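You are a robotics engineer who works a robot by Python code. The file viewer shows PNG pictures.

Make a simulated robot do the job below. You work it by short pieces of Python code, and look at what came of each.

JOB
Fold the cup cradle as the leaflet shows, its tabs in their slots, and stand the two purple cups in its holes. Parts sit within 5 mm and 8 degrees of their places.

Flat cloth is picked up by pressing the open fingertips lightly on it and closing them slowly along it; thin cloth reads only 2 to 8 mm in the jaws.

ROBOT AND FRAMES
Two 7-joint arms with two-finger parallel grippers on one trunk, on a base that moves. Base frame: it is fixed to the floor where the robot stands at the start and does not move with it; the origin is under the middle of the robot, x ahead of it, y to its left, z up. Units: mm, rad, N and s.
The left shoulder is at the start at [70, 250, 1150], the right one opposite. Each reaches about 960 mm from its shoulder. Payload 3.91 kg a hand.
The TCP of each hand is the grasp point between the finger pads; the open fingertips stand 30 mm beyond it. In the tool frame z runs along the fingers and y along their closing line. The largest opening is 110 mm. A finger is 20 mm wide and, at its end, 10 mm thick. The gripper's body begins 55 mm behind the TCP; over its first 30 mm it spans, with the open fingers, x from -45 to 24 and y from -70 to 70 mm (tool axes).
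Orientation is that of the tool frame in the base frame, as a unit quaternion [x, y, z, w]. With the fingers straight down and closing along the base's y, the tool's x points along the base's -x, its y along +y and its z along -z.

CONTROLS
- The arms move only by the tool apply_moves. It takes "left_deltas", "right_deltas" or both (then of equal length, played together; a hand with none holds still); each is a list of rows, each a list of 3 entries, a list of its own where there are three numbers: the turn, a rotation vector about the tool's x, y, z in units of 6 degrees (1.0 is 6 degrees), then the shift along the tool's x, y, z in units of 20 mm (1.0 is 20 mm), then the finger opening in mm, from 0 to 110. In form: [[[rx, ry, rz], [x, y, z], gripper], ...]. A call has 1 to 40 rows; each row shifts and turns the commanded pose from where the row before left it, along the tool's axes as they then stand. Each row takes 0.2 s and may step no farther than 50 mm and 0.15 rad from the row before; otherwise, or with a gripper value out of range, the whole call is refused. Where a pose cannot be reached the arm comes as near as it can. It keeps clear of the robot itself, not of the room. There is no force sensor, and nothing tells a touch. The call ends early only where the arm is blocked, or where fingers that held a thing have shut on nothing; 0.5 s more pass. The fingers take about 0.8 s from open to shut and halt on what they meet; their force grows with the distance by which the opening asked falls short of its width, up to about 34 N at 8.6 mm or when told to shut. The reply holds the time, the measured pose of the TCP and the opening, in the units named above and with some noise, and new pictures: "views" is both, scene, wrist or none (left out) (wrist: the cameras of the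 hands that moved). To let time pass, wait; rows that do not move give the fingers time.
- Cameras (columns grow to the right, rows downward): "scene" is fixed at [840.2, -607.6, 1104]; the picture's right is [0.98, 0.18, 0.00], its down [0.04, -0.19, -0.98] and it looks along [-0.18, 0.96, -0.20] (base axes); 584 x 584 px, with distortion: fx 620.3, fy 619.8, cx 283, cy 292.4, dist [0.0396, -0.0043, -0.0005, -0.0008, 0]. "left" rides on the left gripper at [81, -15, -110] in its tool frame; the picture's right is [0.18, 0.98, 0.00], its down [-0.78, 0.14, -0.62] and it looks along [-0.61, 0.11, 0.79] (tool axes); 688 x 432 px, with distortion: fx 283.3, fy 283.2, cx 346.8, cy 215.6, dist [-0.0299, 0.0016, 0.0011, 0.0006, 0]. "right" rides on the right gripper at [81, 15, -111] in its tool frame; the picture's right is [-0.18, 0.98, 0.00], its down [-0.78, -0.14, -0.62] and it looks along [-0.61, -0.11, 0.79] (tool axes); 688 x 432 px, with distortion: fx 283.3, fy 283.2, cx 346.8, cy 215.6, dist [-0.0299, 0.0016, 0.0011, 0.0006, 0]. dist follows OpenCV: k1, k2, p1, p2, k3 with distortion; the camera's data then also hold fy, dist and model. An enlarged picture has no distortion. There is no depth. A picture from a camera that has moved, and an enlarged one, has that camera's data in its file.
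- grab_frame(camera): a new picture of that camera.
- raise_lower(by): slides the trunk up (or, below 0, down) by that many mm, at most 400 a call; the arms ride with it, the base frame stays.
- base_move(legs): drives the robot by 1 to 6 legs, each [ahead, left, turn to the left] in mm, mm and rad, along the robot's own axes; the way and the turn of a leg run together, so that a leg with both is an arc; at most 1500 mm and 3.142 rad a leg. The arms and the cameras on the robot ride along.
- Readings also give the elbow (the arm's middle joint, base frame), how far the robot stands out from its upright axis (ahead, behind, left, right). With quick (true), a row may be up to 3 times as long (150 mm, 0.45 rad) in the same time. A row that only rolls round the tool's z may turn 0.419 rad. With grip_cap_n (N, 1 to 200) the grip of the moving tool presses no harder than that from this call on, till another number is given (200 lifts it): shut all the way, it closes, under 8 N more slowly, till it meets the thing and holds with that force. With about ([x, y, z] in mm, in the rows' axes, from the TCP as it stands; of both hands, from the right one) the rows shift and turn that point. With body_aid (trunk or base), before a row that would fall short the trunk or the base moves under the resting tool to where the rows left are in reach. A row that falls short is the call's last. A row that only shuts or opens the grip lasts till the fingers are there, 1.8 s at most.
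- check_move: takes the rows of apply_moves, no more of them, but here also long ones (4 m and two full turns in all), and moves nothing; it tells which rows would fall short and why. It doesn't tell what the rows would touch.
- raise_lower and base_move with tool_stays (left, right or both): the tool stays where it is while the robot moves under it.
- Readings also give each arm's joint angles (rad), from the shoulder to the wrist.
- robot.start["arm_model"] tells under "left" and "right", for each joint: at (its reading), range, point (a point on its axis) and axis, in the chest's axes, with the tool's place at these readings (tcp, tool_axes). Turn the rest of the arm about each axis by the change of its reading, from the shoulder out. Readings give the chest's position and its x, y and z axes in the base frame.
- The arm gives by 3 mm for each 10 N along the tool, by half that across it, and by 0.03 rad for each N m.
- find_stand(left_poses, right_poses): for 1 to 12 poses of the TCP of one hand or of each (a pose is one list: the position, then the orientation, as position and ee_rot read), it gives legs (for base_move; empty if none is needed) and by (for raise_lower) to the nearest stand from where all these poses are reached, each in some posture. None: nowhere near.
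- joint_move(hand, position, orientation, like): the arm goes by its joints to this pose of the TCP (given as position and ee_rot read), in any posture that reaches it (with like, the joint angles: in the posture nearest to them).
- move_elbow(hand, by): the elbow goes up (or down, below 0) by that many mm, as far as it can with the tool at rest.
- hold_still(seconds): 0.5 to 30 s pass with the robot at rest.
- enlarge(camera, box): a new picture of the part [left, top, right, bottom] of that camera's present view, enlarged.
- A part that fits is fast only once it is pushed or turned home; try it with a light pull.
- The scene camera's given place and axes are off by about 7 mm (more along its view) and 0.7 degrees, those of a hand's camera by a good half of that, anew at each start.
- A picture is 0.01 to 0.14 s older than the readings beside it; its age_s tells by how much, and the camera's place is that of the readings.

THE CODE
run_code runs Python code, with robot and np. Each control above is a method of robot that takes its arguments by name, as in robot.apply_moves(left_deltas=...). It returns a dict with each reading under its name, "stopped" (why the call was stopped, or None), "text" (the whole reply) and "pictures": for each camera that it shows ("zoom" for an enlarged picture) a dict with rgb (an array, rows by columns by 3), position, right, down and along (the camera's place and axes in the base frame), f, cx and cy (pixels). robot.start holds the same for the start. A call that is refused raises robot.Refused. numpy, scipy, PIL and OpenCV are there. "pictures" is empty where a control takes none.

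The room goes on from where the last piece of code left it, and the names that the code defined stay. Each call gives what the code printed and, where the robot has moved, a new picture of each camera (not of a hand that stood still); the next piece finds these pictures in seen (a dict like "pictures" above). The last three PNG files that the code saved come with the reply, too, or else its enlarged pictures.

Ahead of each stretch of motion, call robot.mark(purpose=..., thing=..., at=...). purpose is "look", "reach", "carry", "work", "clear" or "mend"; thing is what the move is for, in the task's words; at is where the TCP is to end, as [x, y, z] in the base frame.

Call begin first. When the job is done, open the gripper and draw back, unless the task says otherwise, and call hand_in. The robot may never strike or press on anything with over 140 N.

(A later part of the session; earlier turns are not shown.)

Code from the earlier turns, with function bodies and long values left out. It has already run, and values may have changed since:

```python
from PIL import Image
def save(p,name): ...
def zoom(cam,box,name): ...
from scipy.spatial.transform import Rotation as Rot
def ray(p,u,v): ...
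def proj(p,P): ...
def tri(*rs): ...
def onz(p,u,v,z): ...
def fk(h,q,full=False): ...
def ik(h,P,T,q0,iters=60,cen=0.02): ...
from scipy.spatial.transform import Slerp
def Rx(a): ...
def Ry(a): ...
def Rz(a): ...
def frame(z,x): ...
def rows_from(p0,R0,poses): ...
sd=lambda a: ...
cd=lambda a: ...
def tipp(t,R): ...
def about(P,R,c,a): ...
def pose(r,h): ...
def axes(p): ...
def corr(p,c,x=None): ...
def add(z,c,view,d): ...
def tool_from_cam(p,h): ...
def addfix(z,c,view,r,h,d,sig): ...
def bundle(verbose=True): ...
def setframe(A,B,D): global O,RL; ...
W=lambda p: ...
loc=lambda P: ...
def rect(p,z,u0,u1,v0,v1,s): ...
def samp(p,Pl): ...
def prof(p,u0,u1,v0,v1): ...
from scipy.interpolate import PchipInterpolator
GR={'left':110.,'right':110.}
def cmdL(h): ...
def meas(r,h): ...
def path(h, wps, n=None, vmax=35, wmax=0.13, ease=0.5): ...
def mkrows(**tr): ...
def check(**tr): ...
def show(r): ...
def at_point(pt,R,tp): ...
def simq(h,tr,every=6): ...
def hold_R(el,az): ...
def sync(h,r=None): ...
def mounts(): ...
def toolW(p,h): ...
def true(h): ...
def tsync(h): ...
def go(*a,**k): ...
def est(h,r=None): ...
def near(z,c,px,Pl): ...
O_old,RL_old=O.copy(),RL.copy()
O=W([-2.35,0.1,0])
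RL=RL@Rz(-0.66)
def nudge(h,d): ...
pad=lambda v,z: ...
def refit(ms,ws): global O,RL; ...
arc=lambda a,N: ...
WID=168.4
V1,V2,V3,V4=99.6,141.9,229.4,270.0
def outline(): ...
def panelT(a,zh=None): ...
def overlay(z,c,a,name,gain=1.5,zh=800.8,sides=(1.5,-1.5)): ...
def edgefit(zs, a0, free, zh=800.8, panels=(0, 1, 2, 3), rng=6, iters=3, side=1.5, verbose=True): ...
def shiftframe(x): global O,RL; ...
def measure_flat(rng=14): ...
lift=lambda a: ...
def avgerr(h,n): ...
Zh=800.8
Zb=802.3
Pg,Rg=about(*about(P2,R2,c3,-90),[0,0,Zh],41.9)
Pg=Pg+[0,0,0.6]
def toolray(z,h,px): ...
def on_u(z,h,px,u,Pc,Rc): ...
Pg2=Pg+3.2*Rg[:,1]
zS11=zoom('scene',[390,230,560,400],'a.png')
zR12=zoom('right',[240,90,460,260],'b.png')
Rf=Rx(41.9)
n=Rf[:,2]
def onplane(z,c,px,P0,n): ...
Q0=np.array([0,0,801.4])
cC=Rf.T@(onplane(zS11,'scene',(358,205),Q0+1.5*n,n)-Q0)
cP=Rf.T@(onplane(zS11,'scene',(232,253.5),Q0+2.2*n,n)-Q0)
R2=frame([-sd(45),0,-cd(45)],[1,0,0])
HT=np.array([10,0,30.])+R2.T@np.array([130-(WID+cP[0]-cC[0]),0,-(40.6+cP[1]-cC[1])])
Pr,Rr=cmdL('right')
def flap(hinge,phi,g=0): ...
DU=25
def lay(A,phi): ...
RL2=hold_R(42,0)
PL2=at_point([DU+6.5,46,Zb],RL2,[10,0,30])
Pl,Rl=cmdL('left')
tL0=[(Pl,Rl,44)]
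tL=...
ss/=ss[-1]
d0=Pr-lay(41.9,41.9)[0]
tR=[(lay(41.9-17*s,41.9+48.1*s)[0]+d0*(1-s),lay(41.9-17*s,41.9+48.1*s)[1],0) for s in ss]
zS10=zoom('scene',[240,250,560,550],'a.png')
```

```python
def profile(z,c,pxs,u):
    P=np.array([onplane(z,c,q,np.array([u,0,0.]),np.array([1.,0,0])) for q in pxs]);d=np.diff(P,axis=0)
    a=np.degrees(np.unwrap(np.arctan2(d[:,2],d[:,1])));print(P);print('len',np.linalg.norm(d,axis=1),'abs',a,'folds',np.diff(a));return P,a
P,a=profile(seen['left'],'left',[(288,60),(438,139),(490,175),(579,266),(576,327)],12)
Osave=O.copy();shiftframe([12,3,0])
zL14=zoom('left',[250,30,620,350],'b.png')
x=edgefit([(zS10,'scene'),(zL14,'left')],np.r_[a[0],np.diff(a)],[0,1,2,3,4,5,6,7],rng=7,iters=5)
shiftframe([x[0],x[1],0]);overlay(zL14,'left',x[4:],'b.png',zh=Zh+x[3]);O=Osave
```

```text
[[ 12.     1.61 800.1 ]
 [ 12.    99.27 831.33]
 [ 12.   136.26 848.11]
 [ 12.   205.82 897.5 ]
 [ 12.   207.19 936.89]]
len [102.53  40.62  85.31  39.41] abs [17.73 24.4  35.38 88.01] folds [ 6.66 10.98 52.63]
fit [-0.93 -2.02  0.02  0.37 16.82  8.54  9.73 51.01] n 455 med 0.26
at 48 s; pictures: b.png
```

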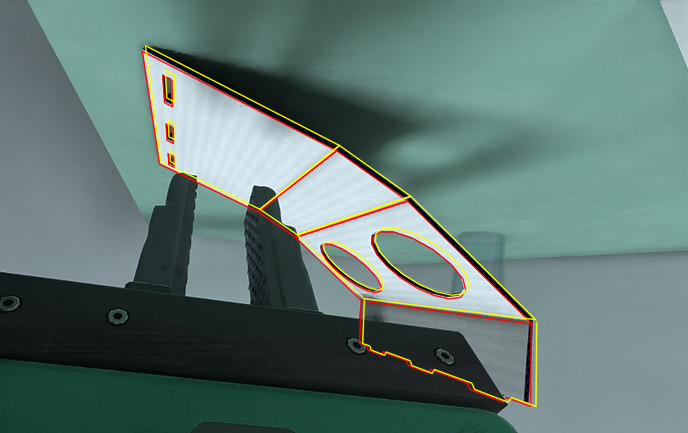

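```python
nudge('right',[0.8,0,0.3])
tR=[lay(A,ph) for A,ph in((23.5,91),(20.5,93),(16.5,95),(12,97),(8,99),(4.5,101),(2,103),(0.5,105.5),(0,107.5),(0,108.5),(0,105),(0,98),(0,90),(0,84),(0,82))]
if check(right=tR): r=go('work','cup cradle',right=tR)
zS10=zoom('scene',[250,330,570,560],'a.png');zL14=zoom('left',[250,30,660,250],'b.png')
```

```text
right_deltas 15 max step 18.1 0.14
every row is in reach
left tip [  8.75  45.7  865.27] err [ 0.62 -0.34  0.61] rot err deg [-0.05  0.16  0.15] g 23.2 elbow [-484.   49. 1186.] q [ 1.69  0.35 -2.09  2.01  1.21 -0.27  0.3 ]
right tip [156.33 232.93 821.98] err [0.71 0.71 0.84] rot err deg [ 0.02 -0.08  0.13] g 2.4 elbow [ 446.  -86. 1056.] q [ 1.18  0.92 -1.41  1.35 -0.96  1.22  1.83]
t 50.9 chest [350.6, -207.6, 1152.3] stopped None
at 51 s; pictures: scene, right, a.png, b.png
```

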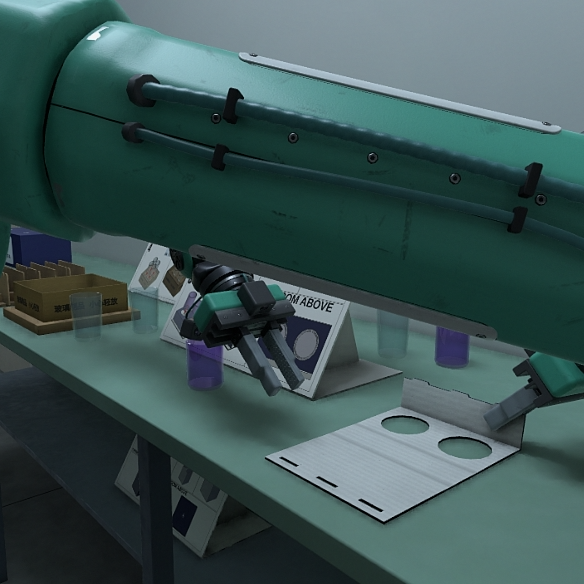

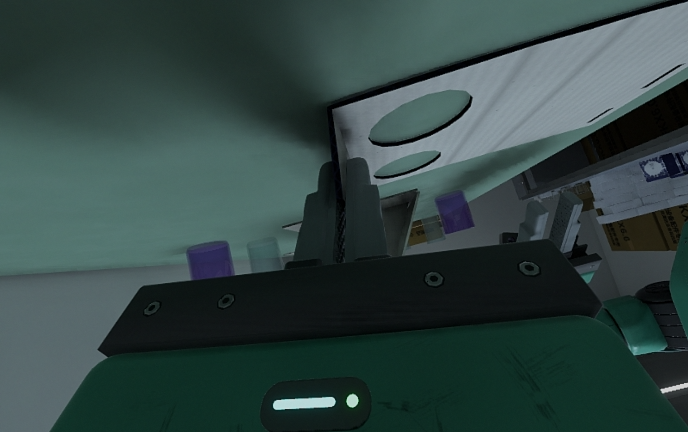

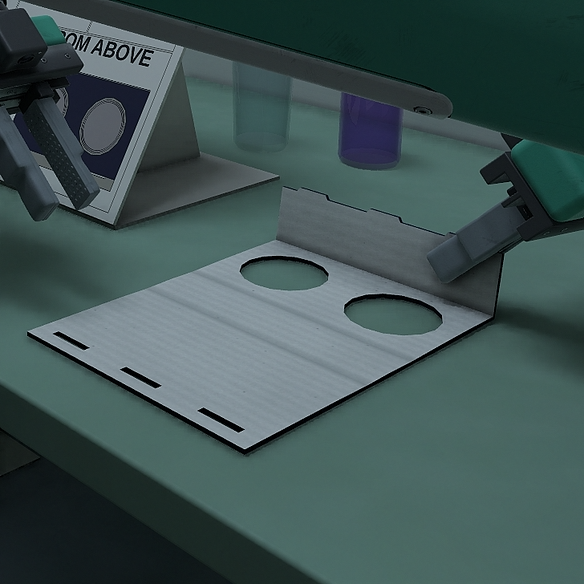

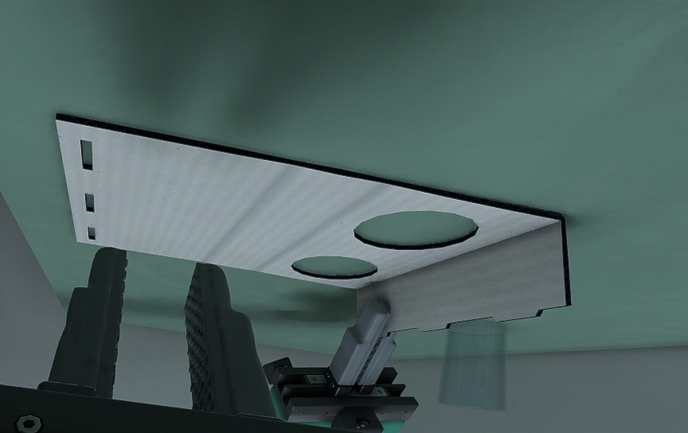

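```python
shiftframe([DU,0,0])
x=edgefit([(zS10,'scene'),(zL14,'left')],[0,0,0,82],[0,1,2,7],rng=7,iters=5);shiftframe(x)
x=edgefit([(zS10,'scene')],[0,0,0,82],[0,1,2],rng=4,panels=(0,1,2));shiftframe(x)
x=edgefit([(zL14,'left')],[0,0,0,82],[0,1,2,3,4,5,6,7],rng=4)
Pr,Rr=cmdL('right');H0=Pr+Rr@HT;print('hinge cmd',H0,np.degrees(Rot.from_matrix(Rr@flap(H0,82)[1].T).as_rotvec()))
print('O rel. start',(O-O_old)@RL_old)
def hinge3(a1,a2,u): return np.array([u,V1+(V2-V1)*cd(a1)+(V3-V2)*cd(a1+a2),Zh+(V2-V1)*sd(a1)+(V3-V2)*sd(a1+a2)])
nudge('right',[0,V3-H0[1],Zh+0.3-H0[2]])
def fold(a1,a2,a3,g=0): return flap(hinge3(a1,a2,H0[0]),a1+a2+a3,g)
PL2=at_point([6.5,46,Zb+1],RL2,[10,0,30])
tR=[fold(a,0,b) for a,b in((1,82),(3.5,81),(7,79),(11,77),(14,76),(15,75.5))]
tL=path('left',[(PL2+[-3,0,17],RL2,24)],n=6)
r=go('work','cup cradle',left=tL,right=tR)
zS10=zoom('scene',[250,330,570,560],'a.png');zL14=zoom('left',[250,60,688,300],'b.png')
```

```text
fit [ 0.65 -2.02 -0.08  0.    0.    0.    0.   75.84] n 488 med 0.5
fit [ 0.16  1.42  0.21  0.    0.    0.    0.   82.  ] n 215 med 0.26
fit [ 0.86 -1.55 -0.22 -0.04 -0.45  0.74 -0.02 81.91] n 250 med 0.24
hinge cmd [129.68 229.72 800.8 ] [-0.    0.   -0.12]
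O rel. start [25.26 -8.53  0.  ]
left tip [ 10.14  45.68 828.69] err [ 0.03 -0.31  1.05] rot err deg [-0.11  0.22  0.08] g 23.2 elbow [-488.   56. 1142.] q [ 1.56  0.29 -2.05  1.93  1.1  -0.3   0.33]
right tip [131.07 225.76 856.6 ] err [0.7  1.07 1.74] rot err deg [-0.2  -0.25  0.09] g 2.4 elbow [ 442. -115. 1071.] q [ 1.19  1.01 -1.38  1.5  -1.01  1.12  1.83]
t 52.6 chest [350.7, -207.8, 1152.2] stopped None
at 53 s; pictures: scene, right, left, a.png, b.png
```

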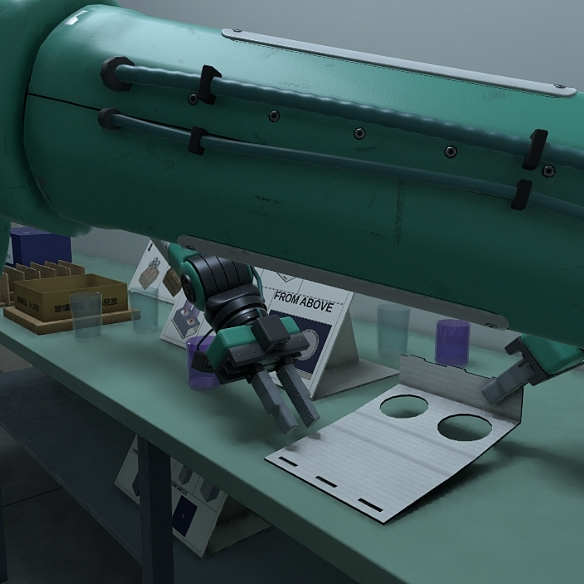

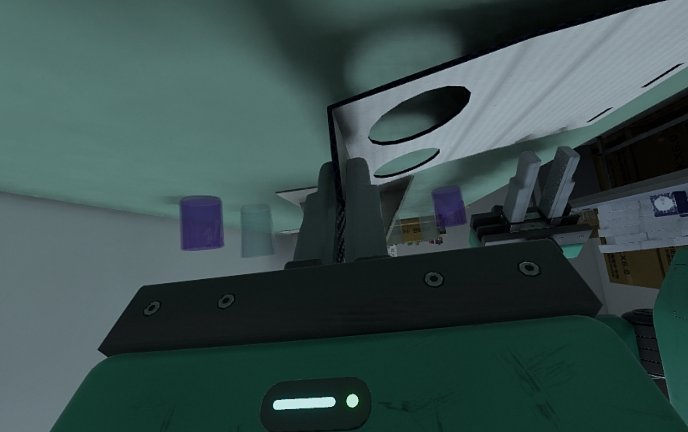

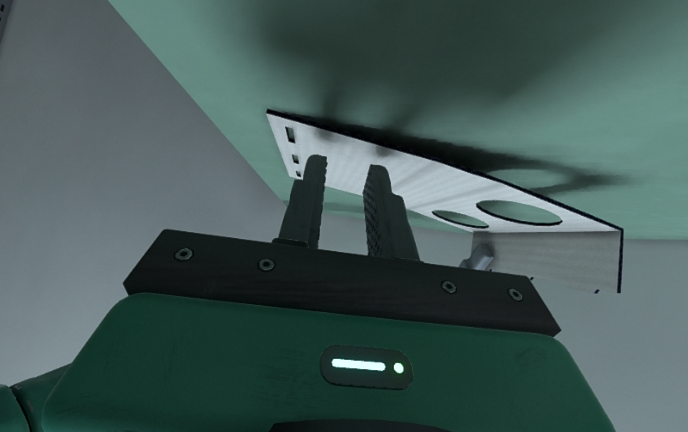

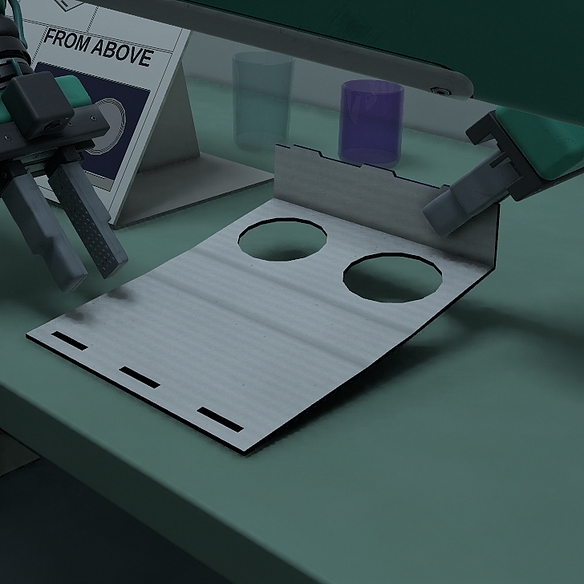

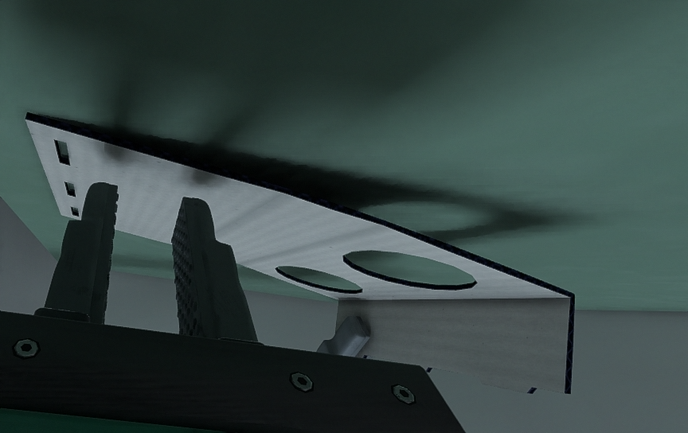

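```python
P,a=profile(zL14,'left',[(26,119),(263,186),(360,220),(570,298),(566,393)],0.8)
x=edgefit([(zL14,'left')],[5,3,4,78],[0,1,2,3,4,5,6,7],rng=5,iters=5)
x=edgefit([(zS10,'scene')],x[4:],[0,1,2,4,5,6],rng=4,iters=4,panels=(0,1,2))
```

```text
[[  0.8   -2.43 802.72]
 [  0.8   86.78 811.69]
 [  0.8  126.89 818.25]
 [  0.8  221.26 835.46]
 [  0.8  221.92 873.78]]
len [89.66 40.65 95.92 38.33] abs [ 5.74  9.29 10.34 89.  ] folds [ 3.55  1.04 78.67]
fit [ 1.31 -2.96 -0.11  0.15  6.01  2.04  2.95 79.2 ] n 220 med 0.24
fit [ 0.88 -1.76 -0.01  0.    6.44  1.66  3.22 79.2 ] n 211 med 0.25
at 53 s; pictures: none, as the robot has not moved
```

```python
shiftframe([0.9,-1.8,0]);Pr,Rr=cmdL('right');H0=Pr+Rr@HT;print(H0,hinge3(15,0,H0[0]),avgerr('right',1))
BETA=26
R5=frame([-cd(BETA),0,-sd(BETA)],[0,0,1])
# side grip: tip centre at u=UT, ST below crease 3
UT,ST=148,25.5
HT2=np.array([0,0,30.])+R5.T@np.array([0,0,ST])
def side(a1,a2,a3,g=0,d=(0,0,0)):
    R=Rx(a1+a2+a3-270)@R5;return (hinge3(a1,a2,UT)-R@HT2+np.array(d),R,g)
BODY=np.array([[x,y,z] for x in(-28,26) for y in(-64,64) for z in(-55,-108)]+[[-46,y,z] for y in(-22,22) for z in(-55,-100)]+[[81+a,15+b,-111+c] for a in(-12,28) for b in(-16,16) for c in(-30,10)])
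def low(P,R):
    B=P+BODY@R.T;B=B[B[:,1]>-50];w=P-190*R[:,2]
    return round(B[:,2].min()-799.3) if len(B) else None,w.round()
s3=[(15,4,76),(22,8,76),(40,12,76),(65,14,75),(90,16,71),(110,17,68),(100,13,72),(84,8,78)]
for a in s3: print(a,low(*fold(*a)[:2]))
s4=[(80,6,78),(105,18,80),(127,35,80),(100,65,85),(72,103,86),(90,90,90)]
for a in s4: print(a,low(*side(*a)[:2]))
for rest in((80,6,78),(72,4,76)):
    pa=fold(*s3[-1]);pb=side(*rest,g=30)
    tr=[fold(*a) for a in s3]+[(pa[0]+[40,0,0],pa[1],30),(pb[0]+[25,0,0],pb[1],30),pb]+[side(*a) for a in s4[1:]]
    check(right=tr)
simq('right',path('right',tr,ease=0),5)
```

```text
[128.78 226.78 834.39] [128.78 224.98 834.39] [ 1.18 -0.11  1.38]
(15, 4, 76) (74, array([ 285.,  208., 1016.]))
(22, 8, 76) (87, array([ 285.,  166., 1030.]))
(40, 12, 76) (107, array([ 285.,   77., 1036.]))
(65, 14, 75) (96, array([ 285.,  -24., 1002.]))
(90, 16, 71) (67, array([ 285., -100.,  936.]))
(110, 17, 68) (23, array([ 285., -138.,  865.]))
(100, 13, 72) (51, array([ 285., -117.,  908.]))
(84, 8, 78) (79, array([285., -72., 961.]))
(80, 6, 78) (53, array([346., 181., 910.]))
(105, 18, 80) (52, array([346., 106., 943.]))
(127, 35, 80) (20, array([346.,  24., 924.]))
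(100, 65, 85) (30, array([346.,  32., 932.]))
(72, 103, 86) (17, array([346.,  37., 919.]))
(90, 90, 90) (14, array([346.,  12., 914.]))
right_deltas 16 max step 75.1 1.243
every row is in reach
right_deltas 16 max step 95.8 1.273
every row is in reach
    4 [ 1.06  1.32 -1.31  1.99 -1.2   0.54  1.6 ] 0.0 [ 497. -219. 1098.]
    9 [-0.48  1.35  0.01  2.28 -0.14  0.1  -0.17] 0.0 [ 505. -347. 1064.]
    14 [-0.66  0.86  0.16  2.25 -0.39  0.42 -0.52] 0.0 [ 419. -469.  935.]
    19 [-0.61  1.3   0.18  2.11 -0.18  0.5  -0.15] 0.0 [ 502. -366. 1056.]
    24 [ 0.32  1.11 -0.52  1.62 -0.36  1.32  0.23] 0.0 [ 469. -250.  981.]
    29 [ 0.58  0.87 -0.66  1.36 -0.42  1.78  0.3 ] 0.0 [ 413. -165.  938.]
    34 [ 0.38  1.04 -0.53  1.67 -0.62  1.66 -0.3 ] 0.0 [ 455. -231.  962.]
    39 [ 0.05  1.18 -0.37  1.88 -0.81  1.38 -0.97] 0.0 [ 482. -298.  993.]
    44 [-0.14  1.14 -0.2   1.93 -0.96  1.13 -1.53] 0.0 [ 477. -328.  980.]
at 53 s; pictures: scene
```

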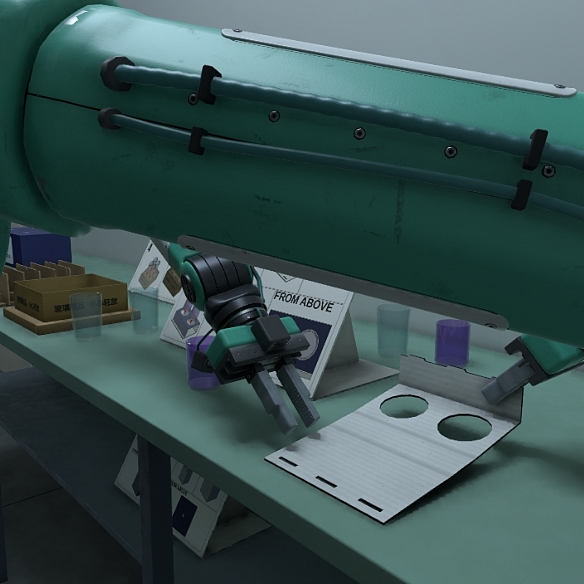

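```python
nudge('left',[0.3,-0.3,0.8]);nudge('right',[0,0,0.8])
PL2=at_point([6,48,Zb+1],RL2,[10,0,30])
tL=[(PL2+[du,0,d],RL2,14) for du,d in((-1,12),(0,7),(0,3),(0,0),(0,-3),(0,-5.5),(0,-6))]
Pr,Rr=cmdL('right');pe=fold(13,3,75)
tR=[(Pr+(pe[0]-Pr)*s,Slerp([0,1],Rot.from_matrix([Rr,pe[1]]))(s).as_matrix(),0) for s in(0,0.1,0.5,1,1,1)]+[fold(*a) for a in((14,4,75),(16.5,6,75),(21,8,75),(26.5,9.5,75),(32,11,75),(37,12,75),(40,12.5,75))]
if check(left=tL,right=tR): r=go('work','cup cradle',left=tL,right=tR,kw=dict(grip_cap_n=200))
zS10=zoom('scene',[250,290,530,550],'a.png');zL14=zoom('left',[250,110,620,400],'b.png')
overlay(zS10,'scene',[0,40,12.5,75],'a.png',sides=(1.5,));overlay(zL14,'left',[0,40,12.5,75],'b.png',sides=(1.5,))
```

```text
left_deltas 13 max step 6.2 0.0
right_deltas 13 max step 16.6 0.122
every row is in reach
left tip [ 13.72  47.87 811.27] err [ 0.78 -0.18  6.26] rot err deg [ 0.2  -0.72 -0.05] g 14.1 elbow [-487.   62. 1120.] q [ 1.51  0.29 -2.05  1.9   1.07 -0.29  0.32]
right tip [129.58 172.88 913.87] err [ 0.13 -0.05  0.11] rot err deg [ 0.41 -0.15 -0.17] g 2.4 elbow [ 496. -222. 1102.] q [ 1.06  1.33 -1.3   2.   -1.2   0.54  1.6 ]
t 55.6 chest [350.2, -209.9, 1151.8] stopped None
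at 56 s; pictures: scene, right, left, a.png, b.png
```

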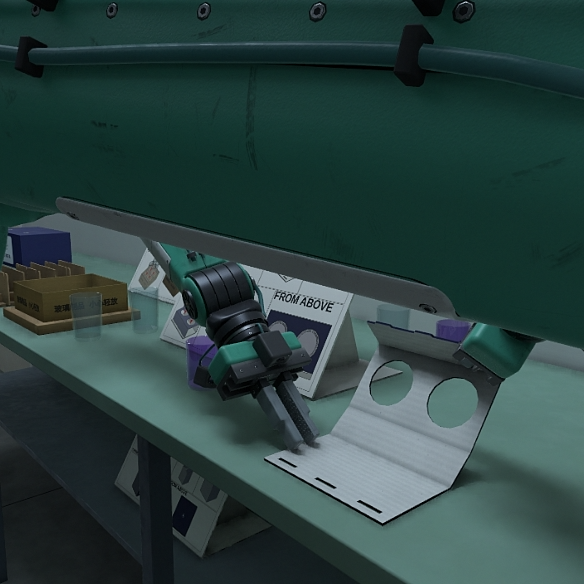

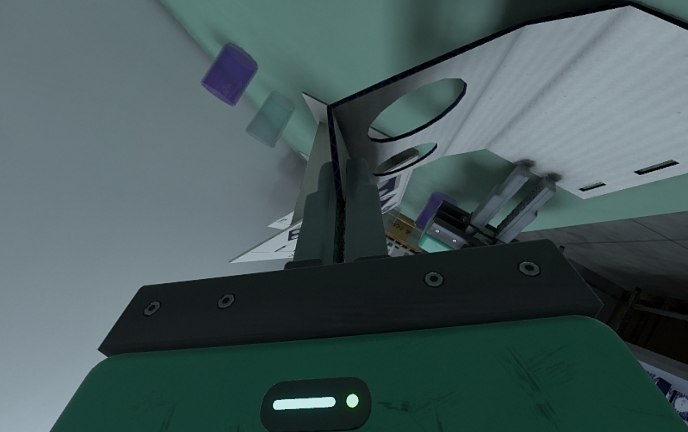

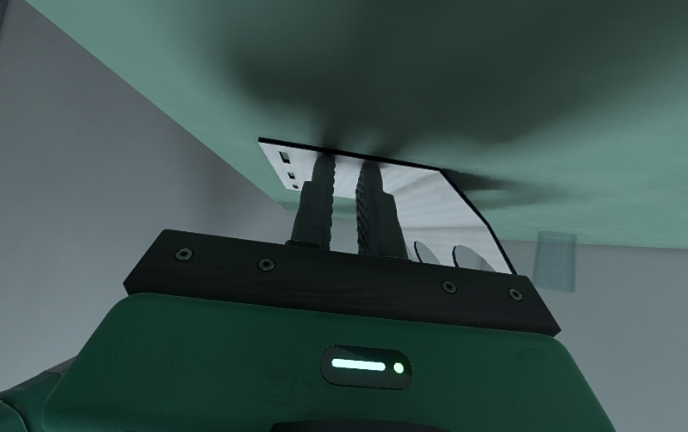

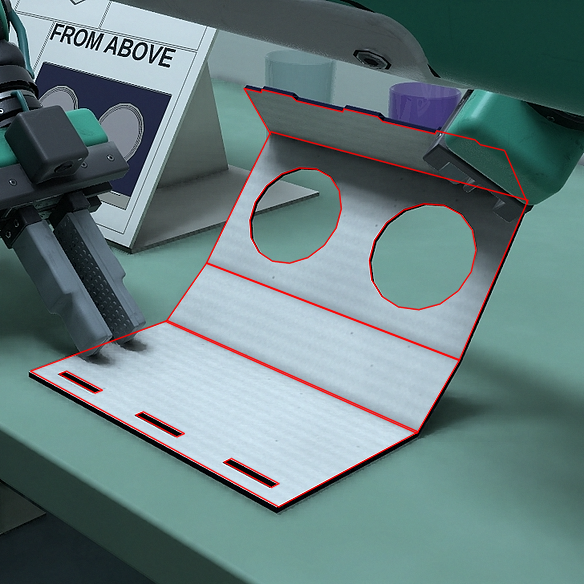

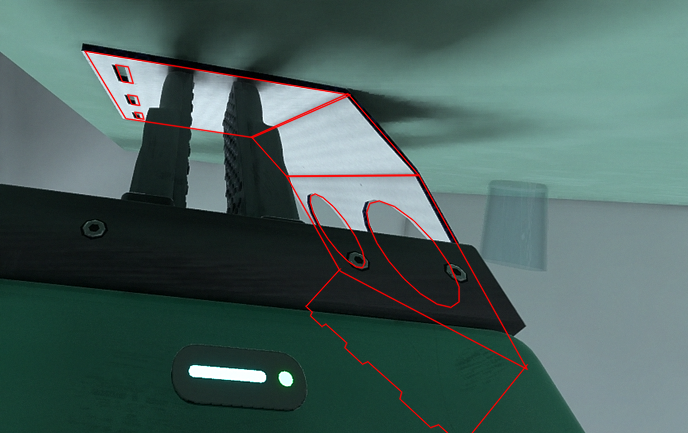

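```python
def angpath(keys,step=6.5,fn=None,ease=(True,True)):
    K=np.array(keys,float);d=np.diff(K,axis=0);c=np.maximum(np.abs(d.sum(1)),np.abs(d).max(1));s=np.r_[0,np.cumsum(c)]
    n=int(np.ceil(s[-1]/step+0.9*sum(ease)));w=np.ones(n)
    if ease[0]:w[0]=.35;w[1]=.75
    if ease[1]:w[-1]=.35;w[-2]=min(w[-2],.75)
    return PchipInterpolator(s,K)(np.minimum(np.cumsum(w)/w.sum()*s[-1],s[-1]))
A=np.r_[angpath([(40,12.5,75),(65,14,74),(90,16,71),(110,17,68)]),angpath([(110,17,68),(98,13,73),(84,8,79)])]
tR=[fold(*a) for a in A]
if check(right=tR): r=go('work','cup cradle',right=tR)
zL14=zoom('left',[230,110,530,300],'b.png');overlay(zL14,'left',[0,84,8,79],'b.png',sides=(1.5,))
```

```text
right_deltas 19 max step 18.6 0.11
every row is in reach
left tip [ 13.47  48.05 811.25] err [ 0.52 -0.    6.23] rot err deg [ 0.2  -0.75 -0.05] g 14.1 elbow [-485.   59. 1121.] q [ 1.52  0.29 -2.05  1.9   1.07 -0.29  0.32]
right tip [130.13  80.52 934.37] err [ 0.7  -0.21  0.7 ] rot err deg [ 0.42 -0.06 -0.15] g 2.4 elbow [ 437. -413.  931.] q [-0.47  0.94  0.18  2.29 -1.24  0.38  0.69]
t 61.3 chest [347.7, -210.5, 1149.6] stopped None
at 61 s; pictures: scene, right, b.png
```

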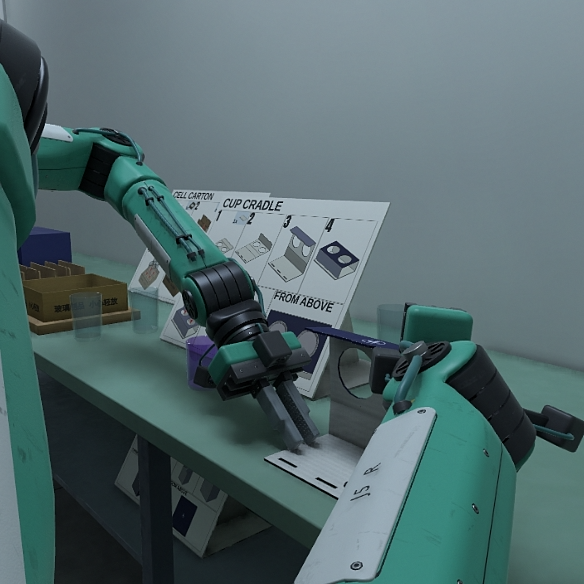

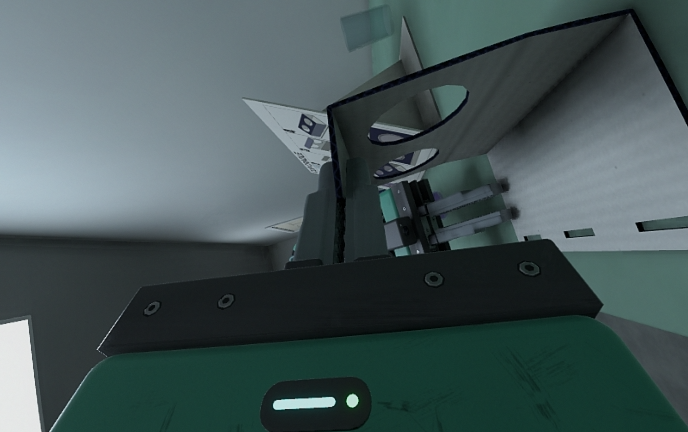

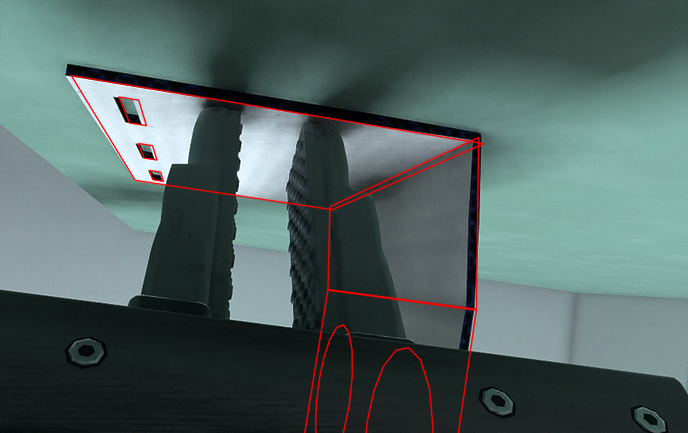

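```python
Pr,Rr=cmdL('right')
r=go('clear','cup cradle',right=[(Pr,Rr,30)])
zR13=zoom('right',[290,0,688,260],'a.png');zL14=zoom('left',[230,110,530,300],'b.png')
overlay(zR13,'right',[0,84,8,79],'a.png',sides=(0,))
```

```text
left tip [ 13.65  47.97 811.23] err [ 0.71 -0.08  6.22] rot err deg [ 0.21 -0.7  -0.04] g 14.1 elbow [-485.   59. 1121.] q [ 1.52  0.29 -2.05  1.9   1.07 -0.29  0.32]
right tip [129.51  80.72 933.47] err [ 0.18  0.09 -0.16] rot err deg [ 0.41 -0.13  0.13] g 30.6 elbow [ 437. -413.  929.] q [-0.47  0.93  0.18  2.28 -1.23  0.4   0.68]
t 61.8 chest [348.0, -210.8, 1149.6] stopped None
at 62 s; pictures: scene, right, b.png, a.png
```

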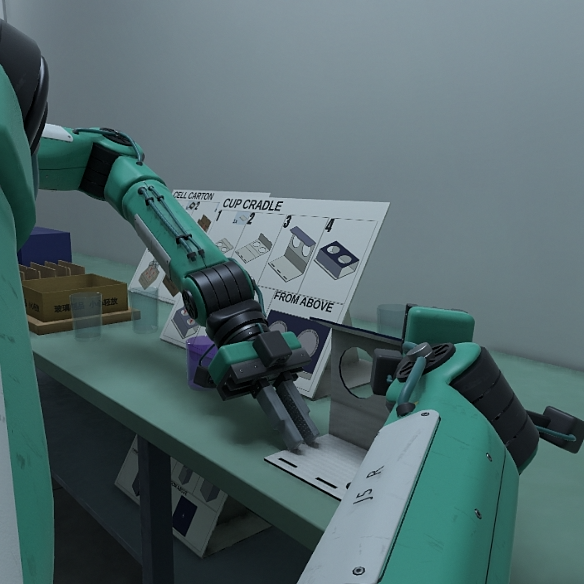

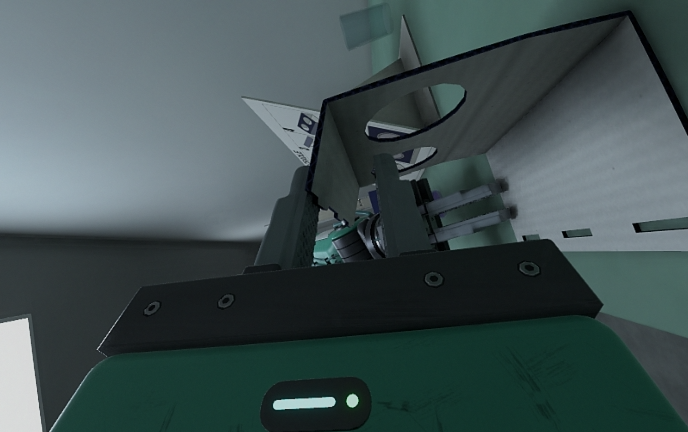

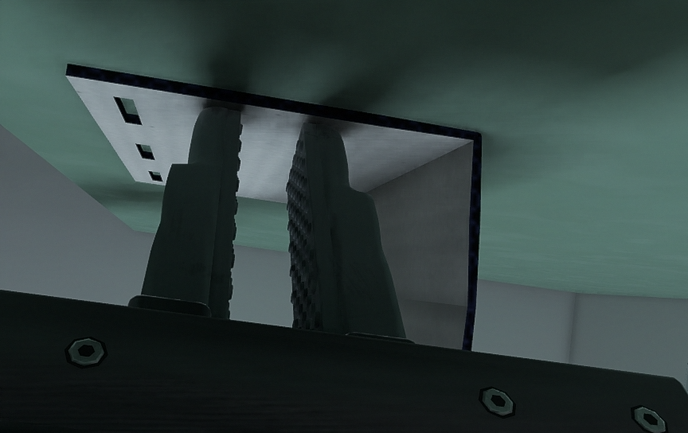

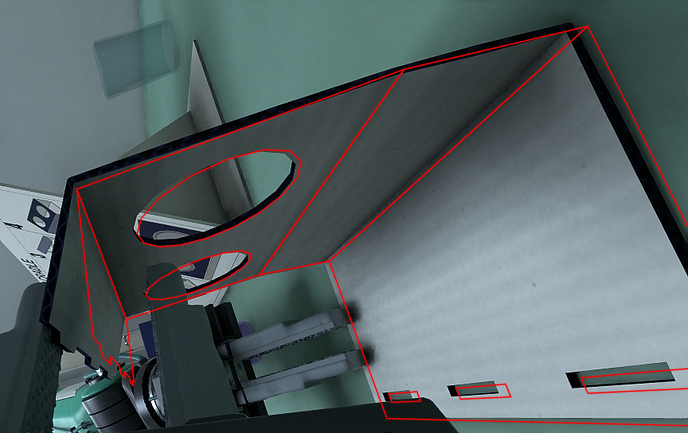

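```python
P,a=profile(zR13,'right',[(686,250),(569,28),(398,67),(73,181),(45,322)],WID)
P,a=profile(zL14,'left',[(67,70),(477,135),(472,305),(467,348)],0)
zS10=zoom('scene',[250,290,450,510],'a.png')
P,a=profile(zS10,'scene',[proj(corr(zS10,'scene'),W([0,0,802.3]))[0],proj(corr(zS10,'scene'),W([0,V1,802.3]))[0]],0)
overlay(zS10,'scene',[0,84,8,62],'a.png',sides=(1.5,))
zR14=zoom('right',[270,80,420,240],'b.png');Image.fromarray(np.clip(zR14['rgb']*2.2,0,255).astype(np.uint8)).save('b.png')
```

```text
[[168.4   41.29 803.18]
 [168.4  100.51 804.62]
 [168.4  104.97 843.93]
 [168.4  103.39 930.62]
 [168.4   68.28 947.72]]
len [59.23 39.56 86.7  39.05] abs [  1.39  83.53  91.04 154.04] folds [82.13  7.52 62.99]
[[  0.    -1.04 801.3 ]
 [  0.    97.62 800.55]
 [  0.   101.23 842.03]
 [  0.   101.19 852.45]]
len [98.66 41.64 10.42] abs [-0.44 85.03 90.22] folds [85.46  5.19]
[[  0.    0.  802.3]
 [ -0.   99.6 802.3]]
len [99.6] abs [0.] folds []
at 62 s; pictures: a.png, b.png
```

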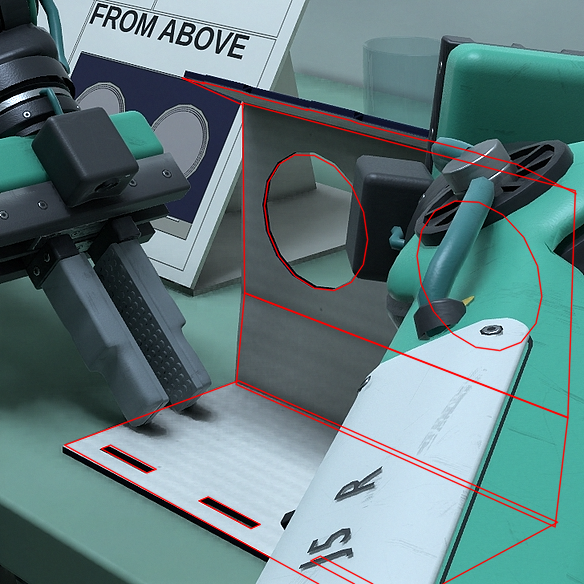

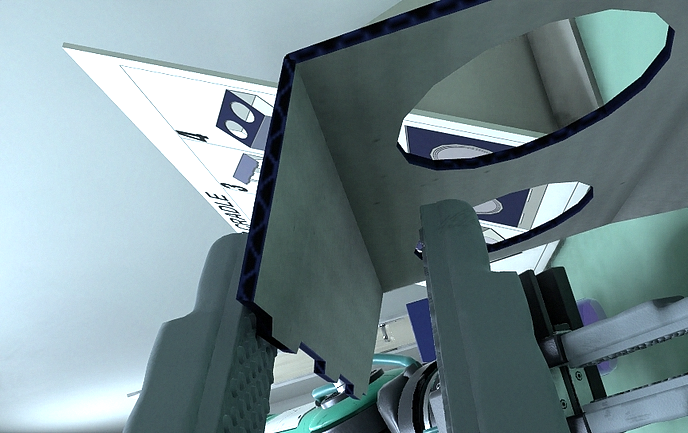

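```python
def Rside(phi,beta): return Rx(phi-270)@frame([-cd(beta),0,-sd(beta)],[0,0,1])
print(np.degrees(Rot.from_matrix(Rside(171,-45)@Rr.T).magnitude()))
t0=Pr+30*Rr[:,2]
Ra,Rb_=Rside(168,-38),Rside(150,-5)
tR=path('right',[(tipp(t0+[22,-3,5],Ra),Ra,56),(tipp([200,112,936],Rb_),Rb_,44)],vmax=16)
if check(right=tR): r=go('reach','cup cradle',right=tR)
zR13=zoom('right',[200,0,688,300],'a.png');zL14=zoom('left',[230,110,530,300],'b.png')
```

```text
1.2110110749411365e-14
right_deltas 9 max step 15.6 0.119
every row is in reach
left tip [ 13.68  48.06 811.26] err [0.74 0.01 6.25] rot err deg [ 0.21 -0.71 -0.06] g 14.1 elbow [-486.   60. 1120.] q [ 1.52  0.29 -2.05  1.9   1.07 -0.29  0.33]
right tip [201.86 110.43 936.46] err [ 1.87 -1.4   0.54] rot err deg [-0.08 -0.14  0.32] g 43.7 elbow [ 442. -277.  927.] q [ 0.13  0.98 -0.09  1.63 -0.65  1.4   0.62]
t 64.0 chest [348.6, -209.5, 1148.3] stopped None
at 64 s; pictures: scene, right, a.png, b.png
```

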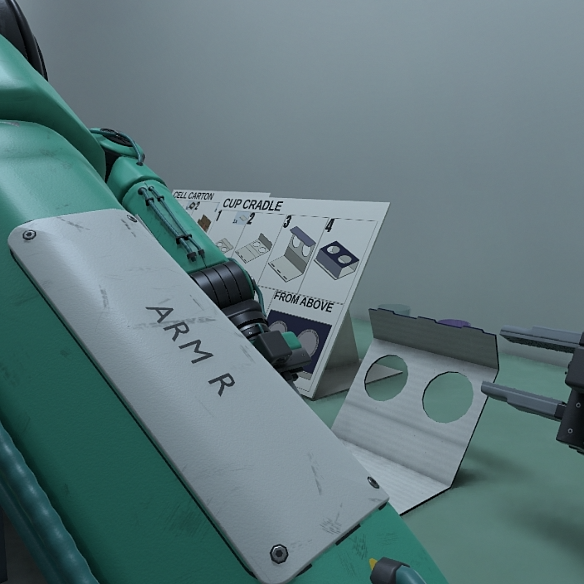

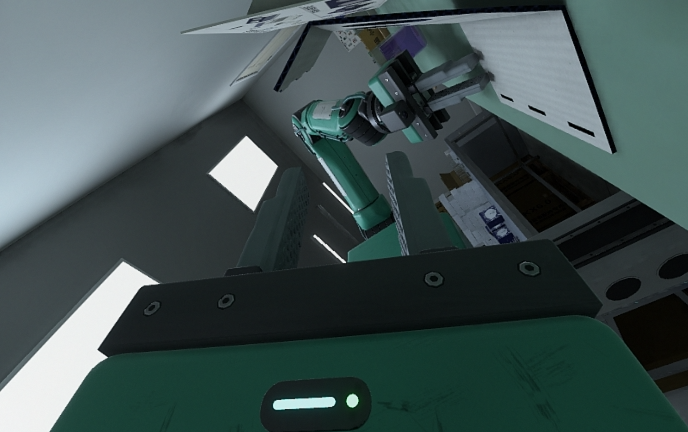

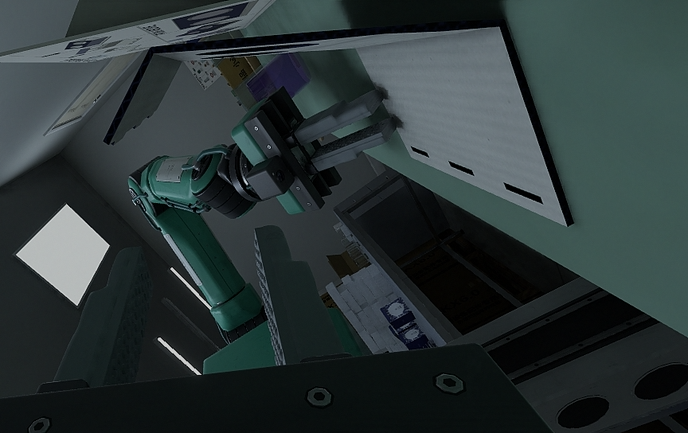

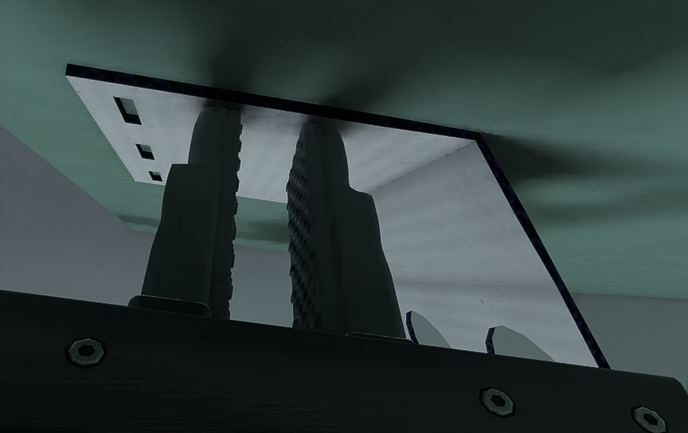

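```python
P,a=profile(zR13,'right',[(570,224),(502,23),(368,35),(151,50),(107,142)],WID-1)
P,a=profile(zL14,'left',[(67,70),(477,135),(562,290),(603,367)],0)
zS10=zoom('scene',[320,295,530,525],'a.png')
x=edgefit([(zS10,'scene')],[0,54,1,54],[5,6,7],rng=8,iters=5,panels=(1,2,3))
overlay(zS10,'scene',x[4:],'a.png',sides=(1.5,));overlay(zR13,'right',x[4:],'b.png',sides=(0,));xR=x.copy()
```

```text
[[167.4    0.99 801.2 ]
 [167.4  100.48 801.51]
 [167.4  128.65 840.47]
 [167.4  177.57 905.74]
 [167.4  166.41 943.06]]
len [99.49 48.08 81.57 38.95] abs [  0.18  54.12  53.15 106.66] folds [53.95 -0.98 53.51]
[[  0.    -0.95 801.34]
 [  0.    97.69 800.59]
 [  0.   123.96 835.44]
 [  0.   136.78 852.92]]
len [98.64 43.64 21.68] abs [-0.44 52.99 53.74] folds [53.43  0.74]
fit [ 0.    0.    0.    0.    0.   54.87 -0.84 51.8 ] n 146 med 0.51
at 64 s; pictures: a.png, b.png
```

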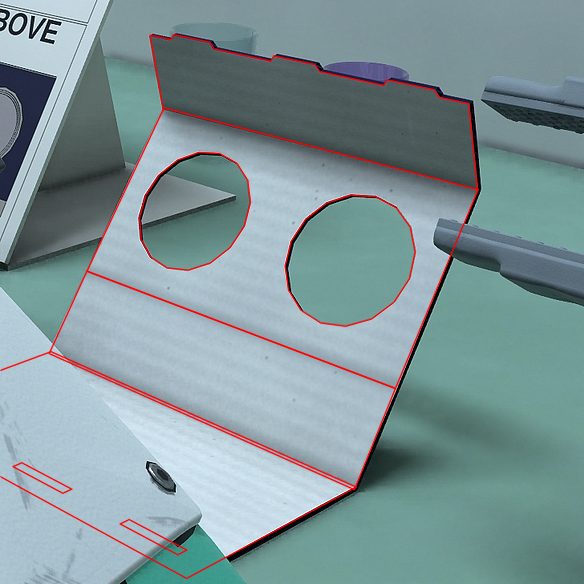

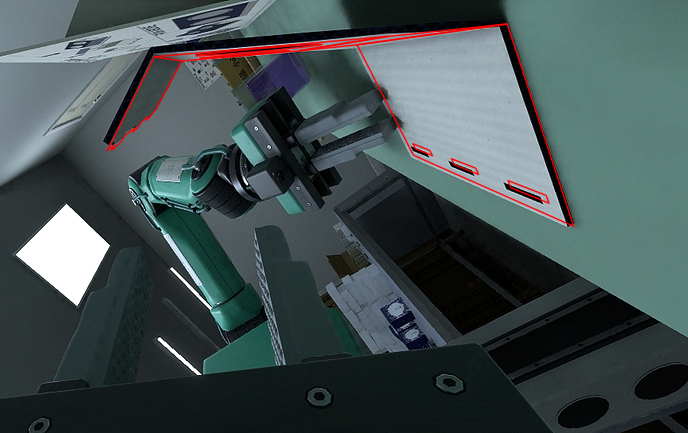

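```python
UP,SP,CP=156.7,20.5,11.7
def side(a1,a2,a3,beta,g=0,d=(0,0,0)):
    phi=a1+a2+a3;R=Rside(phi,beta);c=hinge3(a1,a2,UP)+SP*np.array([0,cd(phi),sd(phi)])
    return (c-(30-CP)*R[:,2]+np.array(d),R,g)
print(avgerr('right',1))
a0=(54,0,52.5)
pg=side(*a0,-2,24);print(low(*pg[:2]))
tR=path('right',[side(*a0,-2,26,(36,0,1)),pg],vmax=14)
keys=[(54,0,52.5,-2),(70,8,85,-2),(80,13,120,-2),(90,13,95,0),(110,15,75,23),(130,18,66,23),(110,50,80,23),(92,80,90,23),(90,90,90,23)]
for k in keys: print(k,low(*side(*k)[:2]))
if check(right=tR+[side(*k) for k in keys]): r=go('reach','cup cradle',right=tR)
zR13=zoom('right',[240,60,500,270],'a.png');zS10=zoom('scene',[420,295,560,435],'b.png')
Image.fromarray(np.clip(zR13['rgb']*2.2,0,255).astype(np.uint8)).save('a.png')
```

```text
[ 1.96 -1.62  0.61]
(17, array([365., 168., 932.]))
(54, 0, 52.5, -2) (17, array([365., 168., 932.]))
(70, 8, 85, -2) (65, array([365., 106., 934.]))
(80, 13, 120, -2) (48, array([365.,  79., 915.]))
(90, 13, 95, 0) (53, array([365.,  60., 922.]))
(110, 15, 75, 23) (47, array([348.,  92., 933.]))
(130, 18, 66, 23) (17, array([348.,  49., 914.]))
(110, 50, 80, 23) (24, array([348.,  33., 923.]))
(92, 80, 90, 23) (19, array([348.,  20., 916.]))
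(90, 90, 90, 23) (10, array([348.,  12., 904.]))
right_deltas 20 max step 58.2 0.986
every row is in reach
left tip [ 13.6   48.02 811.27] err [ 0.66 -0.03  6.26] rot err deg [ 0.21 -0.72 -0.05] g 14.1 elbow [-486.   60. 1120.] q [ 1.52  0.29 -2.05  1.9   1.07 -0.29  0.33]
right tip [145.47 168.75 924.17] err [ 0.46 -1.46 -0.82] rot err deg [ 0.2  -0.16 -0.02] g 25.7 elbow [ 425. -204.  931.] q [ 0.45  0.92 -0.45  1.5  -0.63  1.35  1.32]
t 66.7 chest [348.6, -209.2, 1148.4] stopped None
at 67 s; pictures: scene, right, b.png, a.png
```

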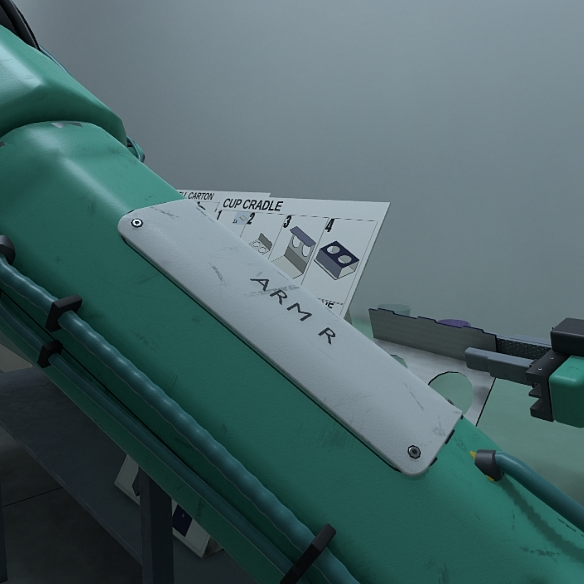

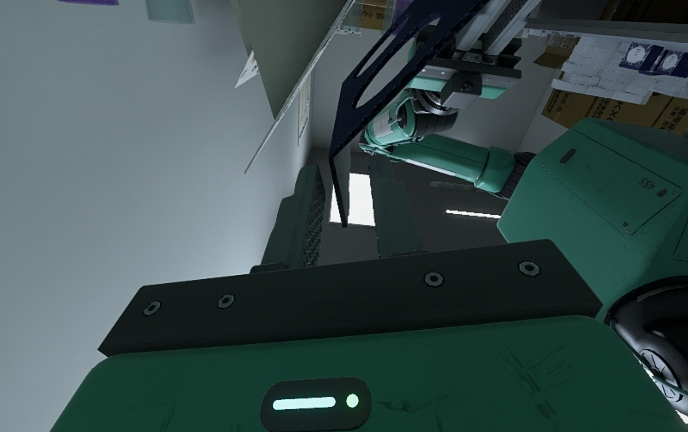

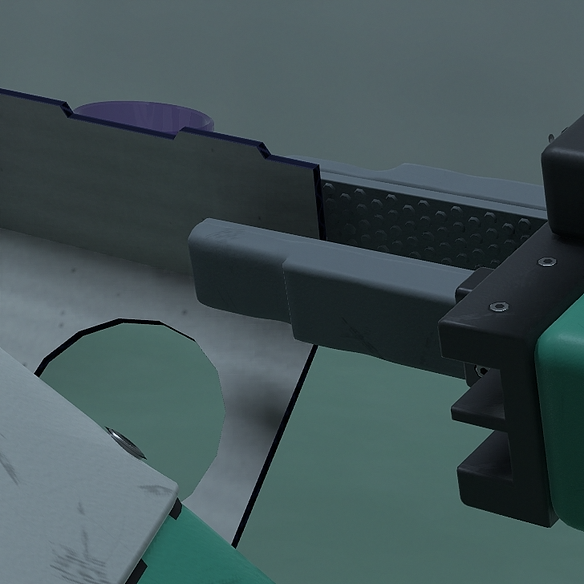

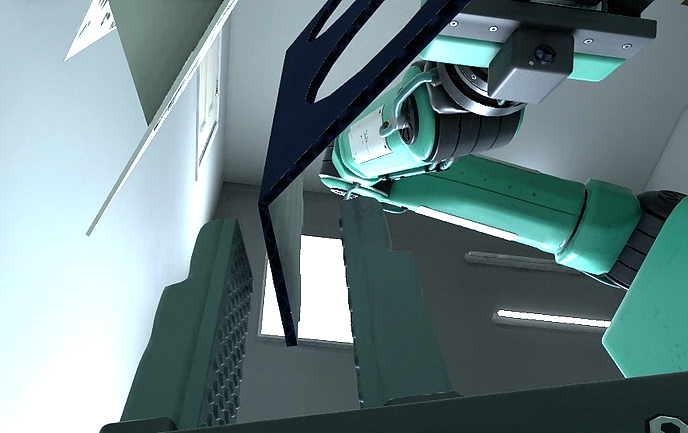

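```python
Pc,Rc=cmdL('right')
for px in((263,204),(291,346)): print(Rc.T@(on_u(zR13,'right',px,WID-1,Pc,Rc)-Pc))
print('nominal',Rc.T@(hinge3(54,0,WID)-Pc),Rc.T@(hinge3(54,0,WID)+40.6*np.array([0,cd(106.5),sd(106.5)])-Pc))
print(avgerr('right',1))
```

```text
[22.56 -2.58  8.38]
[-16.92  -3.61   7.  ]
nominal [20.9   0.    7.32] [-19.68   0.     5.91]
[ 0.57 -1.86 -0.25]
at 67 s; pictures: none, as the robot has not moved
```

```python
nudge('right',[0.5,-2,0.3]);Pc,Rc=cmdL('right');Pg=Pc+Rc@[2,-3,0]
r=go('reach','cup cradle',right=[(Pg,Rc,20),(Pg,Rc,0)])
if 1.5<r['right_grip_width']<4:
    A=np.r_[angpath([(53.5,0,52.5),(68,7,85),(80,13,121)],step=7.5),angpath([(80,13,121),(87,13,100),(92,13,85)],step=7.5)]
    tR=[side(*a,-2) for a in A]
    if check(right=tR): r=go('work','cup cradle',right=tR)
zR13=zoom('right',[240,0,688,280],'a.png')
overlay(zR13,'right',[0,92,13,85],'a.png',sides=(0,),gain=2)
```

```text
left tip [ 13.73  48.   811.23] err [ 0.8  -0.05  6.23] rot err deg [ 0.21 -0.7  -0.06] g 14.1 elbow [-486.   60. 1120.] q [ 1.52  0.29 -2.05  1.9   1.07 -0.29  0.33]
right tip [145.48 173.63 924.87] err [-0.1   2.1   0.71] rot err deg [ 0.06 -0.29  0.19] g 1.7 elbow [ 424. -200.  931.] q [ 0.46  0.92 -0.46  1.48 -0.63  1.36  1.32]
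t 68.1 chest [348.7, -209.3, 1148.3] stopped None
right_deltas 24 max step 7.7 0.124
every row is in reach
left tip [ 13.61  47.72 811.22] err [ 0.68 -0.35  6.21] rot err deg [ 0.23 -0.69 -0.04] g 14.1 elbow [-488.   59. 1121.] q [ 1.52  0.29 -2.05  1.9   1.07 -0.29  0.32]
right tip [146.32  56.44 924.71] err [1.32 0.88 0.56] rot err deg [0.48 0.06 0.25] g 1.7 elbow [ 396. -320.  869.] q [-0.04  0.79  0.08  1.82 -0.78  1.41  0.01]
t 73.2 chest [349.2, -211.2, 1148.6] stopped None
at 73 s; pictures: scene, right, a.png
```

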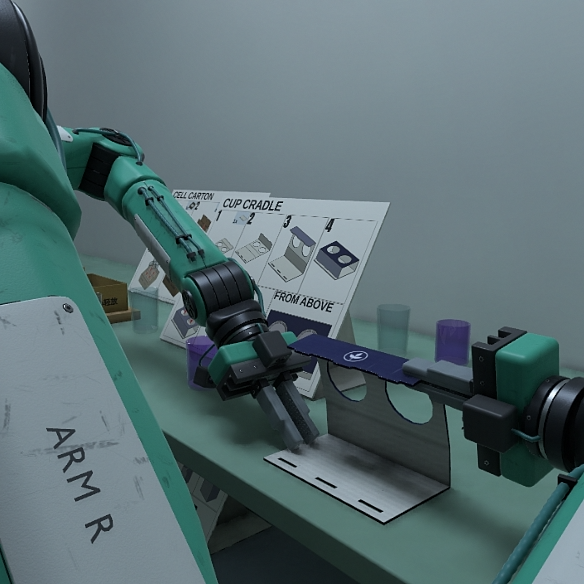

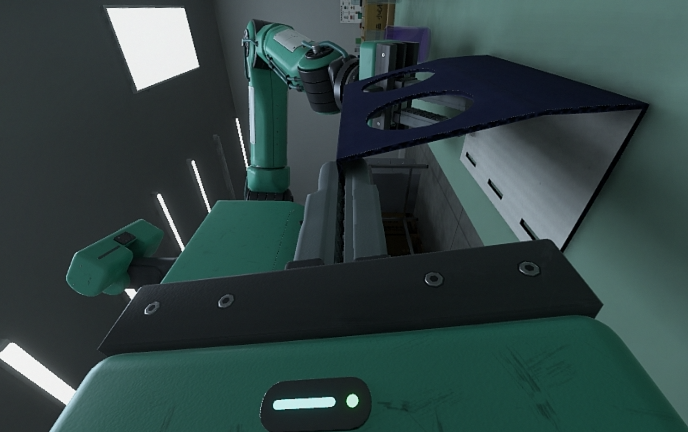

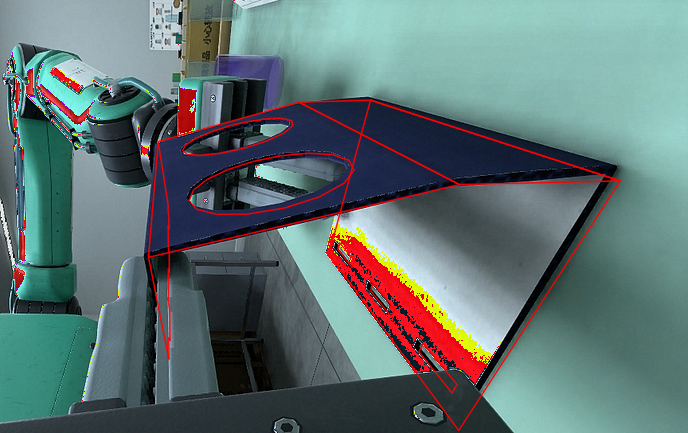

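```python
ss=[0.0,0.08,0.27,0.5,0.73,0.92,1]
tR=[side(92+8*s,13+s,85-13*s,-2+25*s) for s in ss]
if check(right=tR): r=go('work','cup cradle',right=tR,kw=dict(grip_cap_n=5))
zR13=zoom('right',[240,0,688,280],'a.png');zS10=zoom('scene',[250,300,490,540],'b.png')
overlay(zR13,'right',[0,100,14,72],'a.png',sides=(0,),gain=1.8);overlay(zS10,'scene',[0,100,14,72],'b.png',sides=(1.5,),gain=1.8)
```

```text
right_deltas 7 max step 2.7 0.102
every row is in reach
left tip [ 13.56  47.74 811.22] err [ 0.62 -0.32  6.22] rot err deg [ 0.22 -0.7  -0.06] g 14.1 elbow [-488.   59. 1121.] q [ 1.52  0.29 -2.05  1.9   1.07 -0.29  0.32]
right tip [147.76  33.45 920.9 ] err [1.82 1.73 1.18] rot err deg [0.45 0.07 0.04] g 2.7 elbow [ 403. -248.  887.] q [ 0.21  0.83 -0.16  1.67 -0.73  1.78  0.04]
t 75.0 chest [348.5, -209.3, 1149.5] stopped None
at 75 s; pictures: scene, right, a.png, b.png
```

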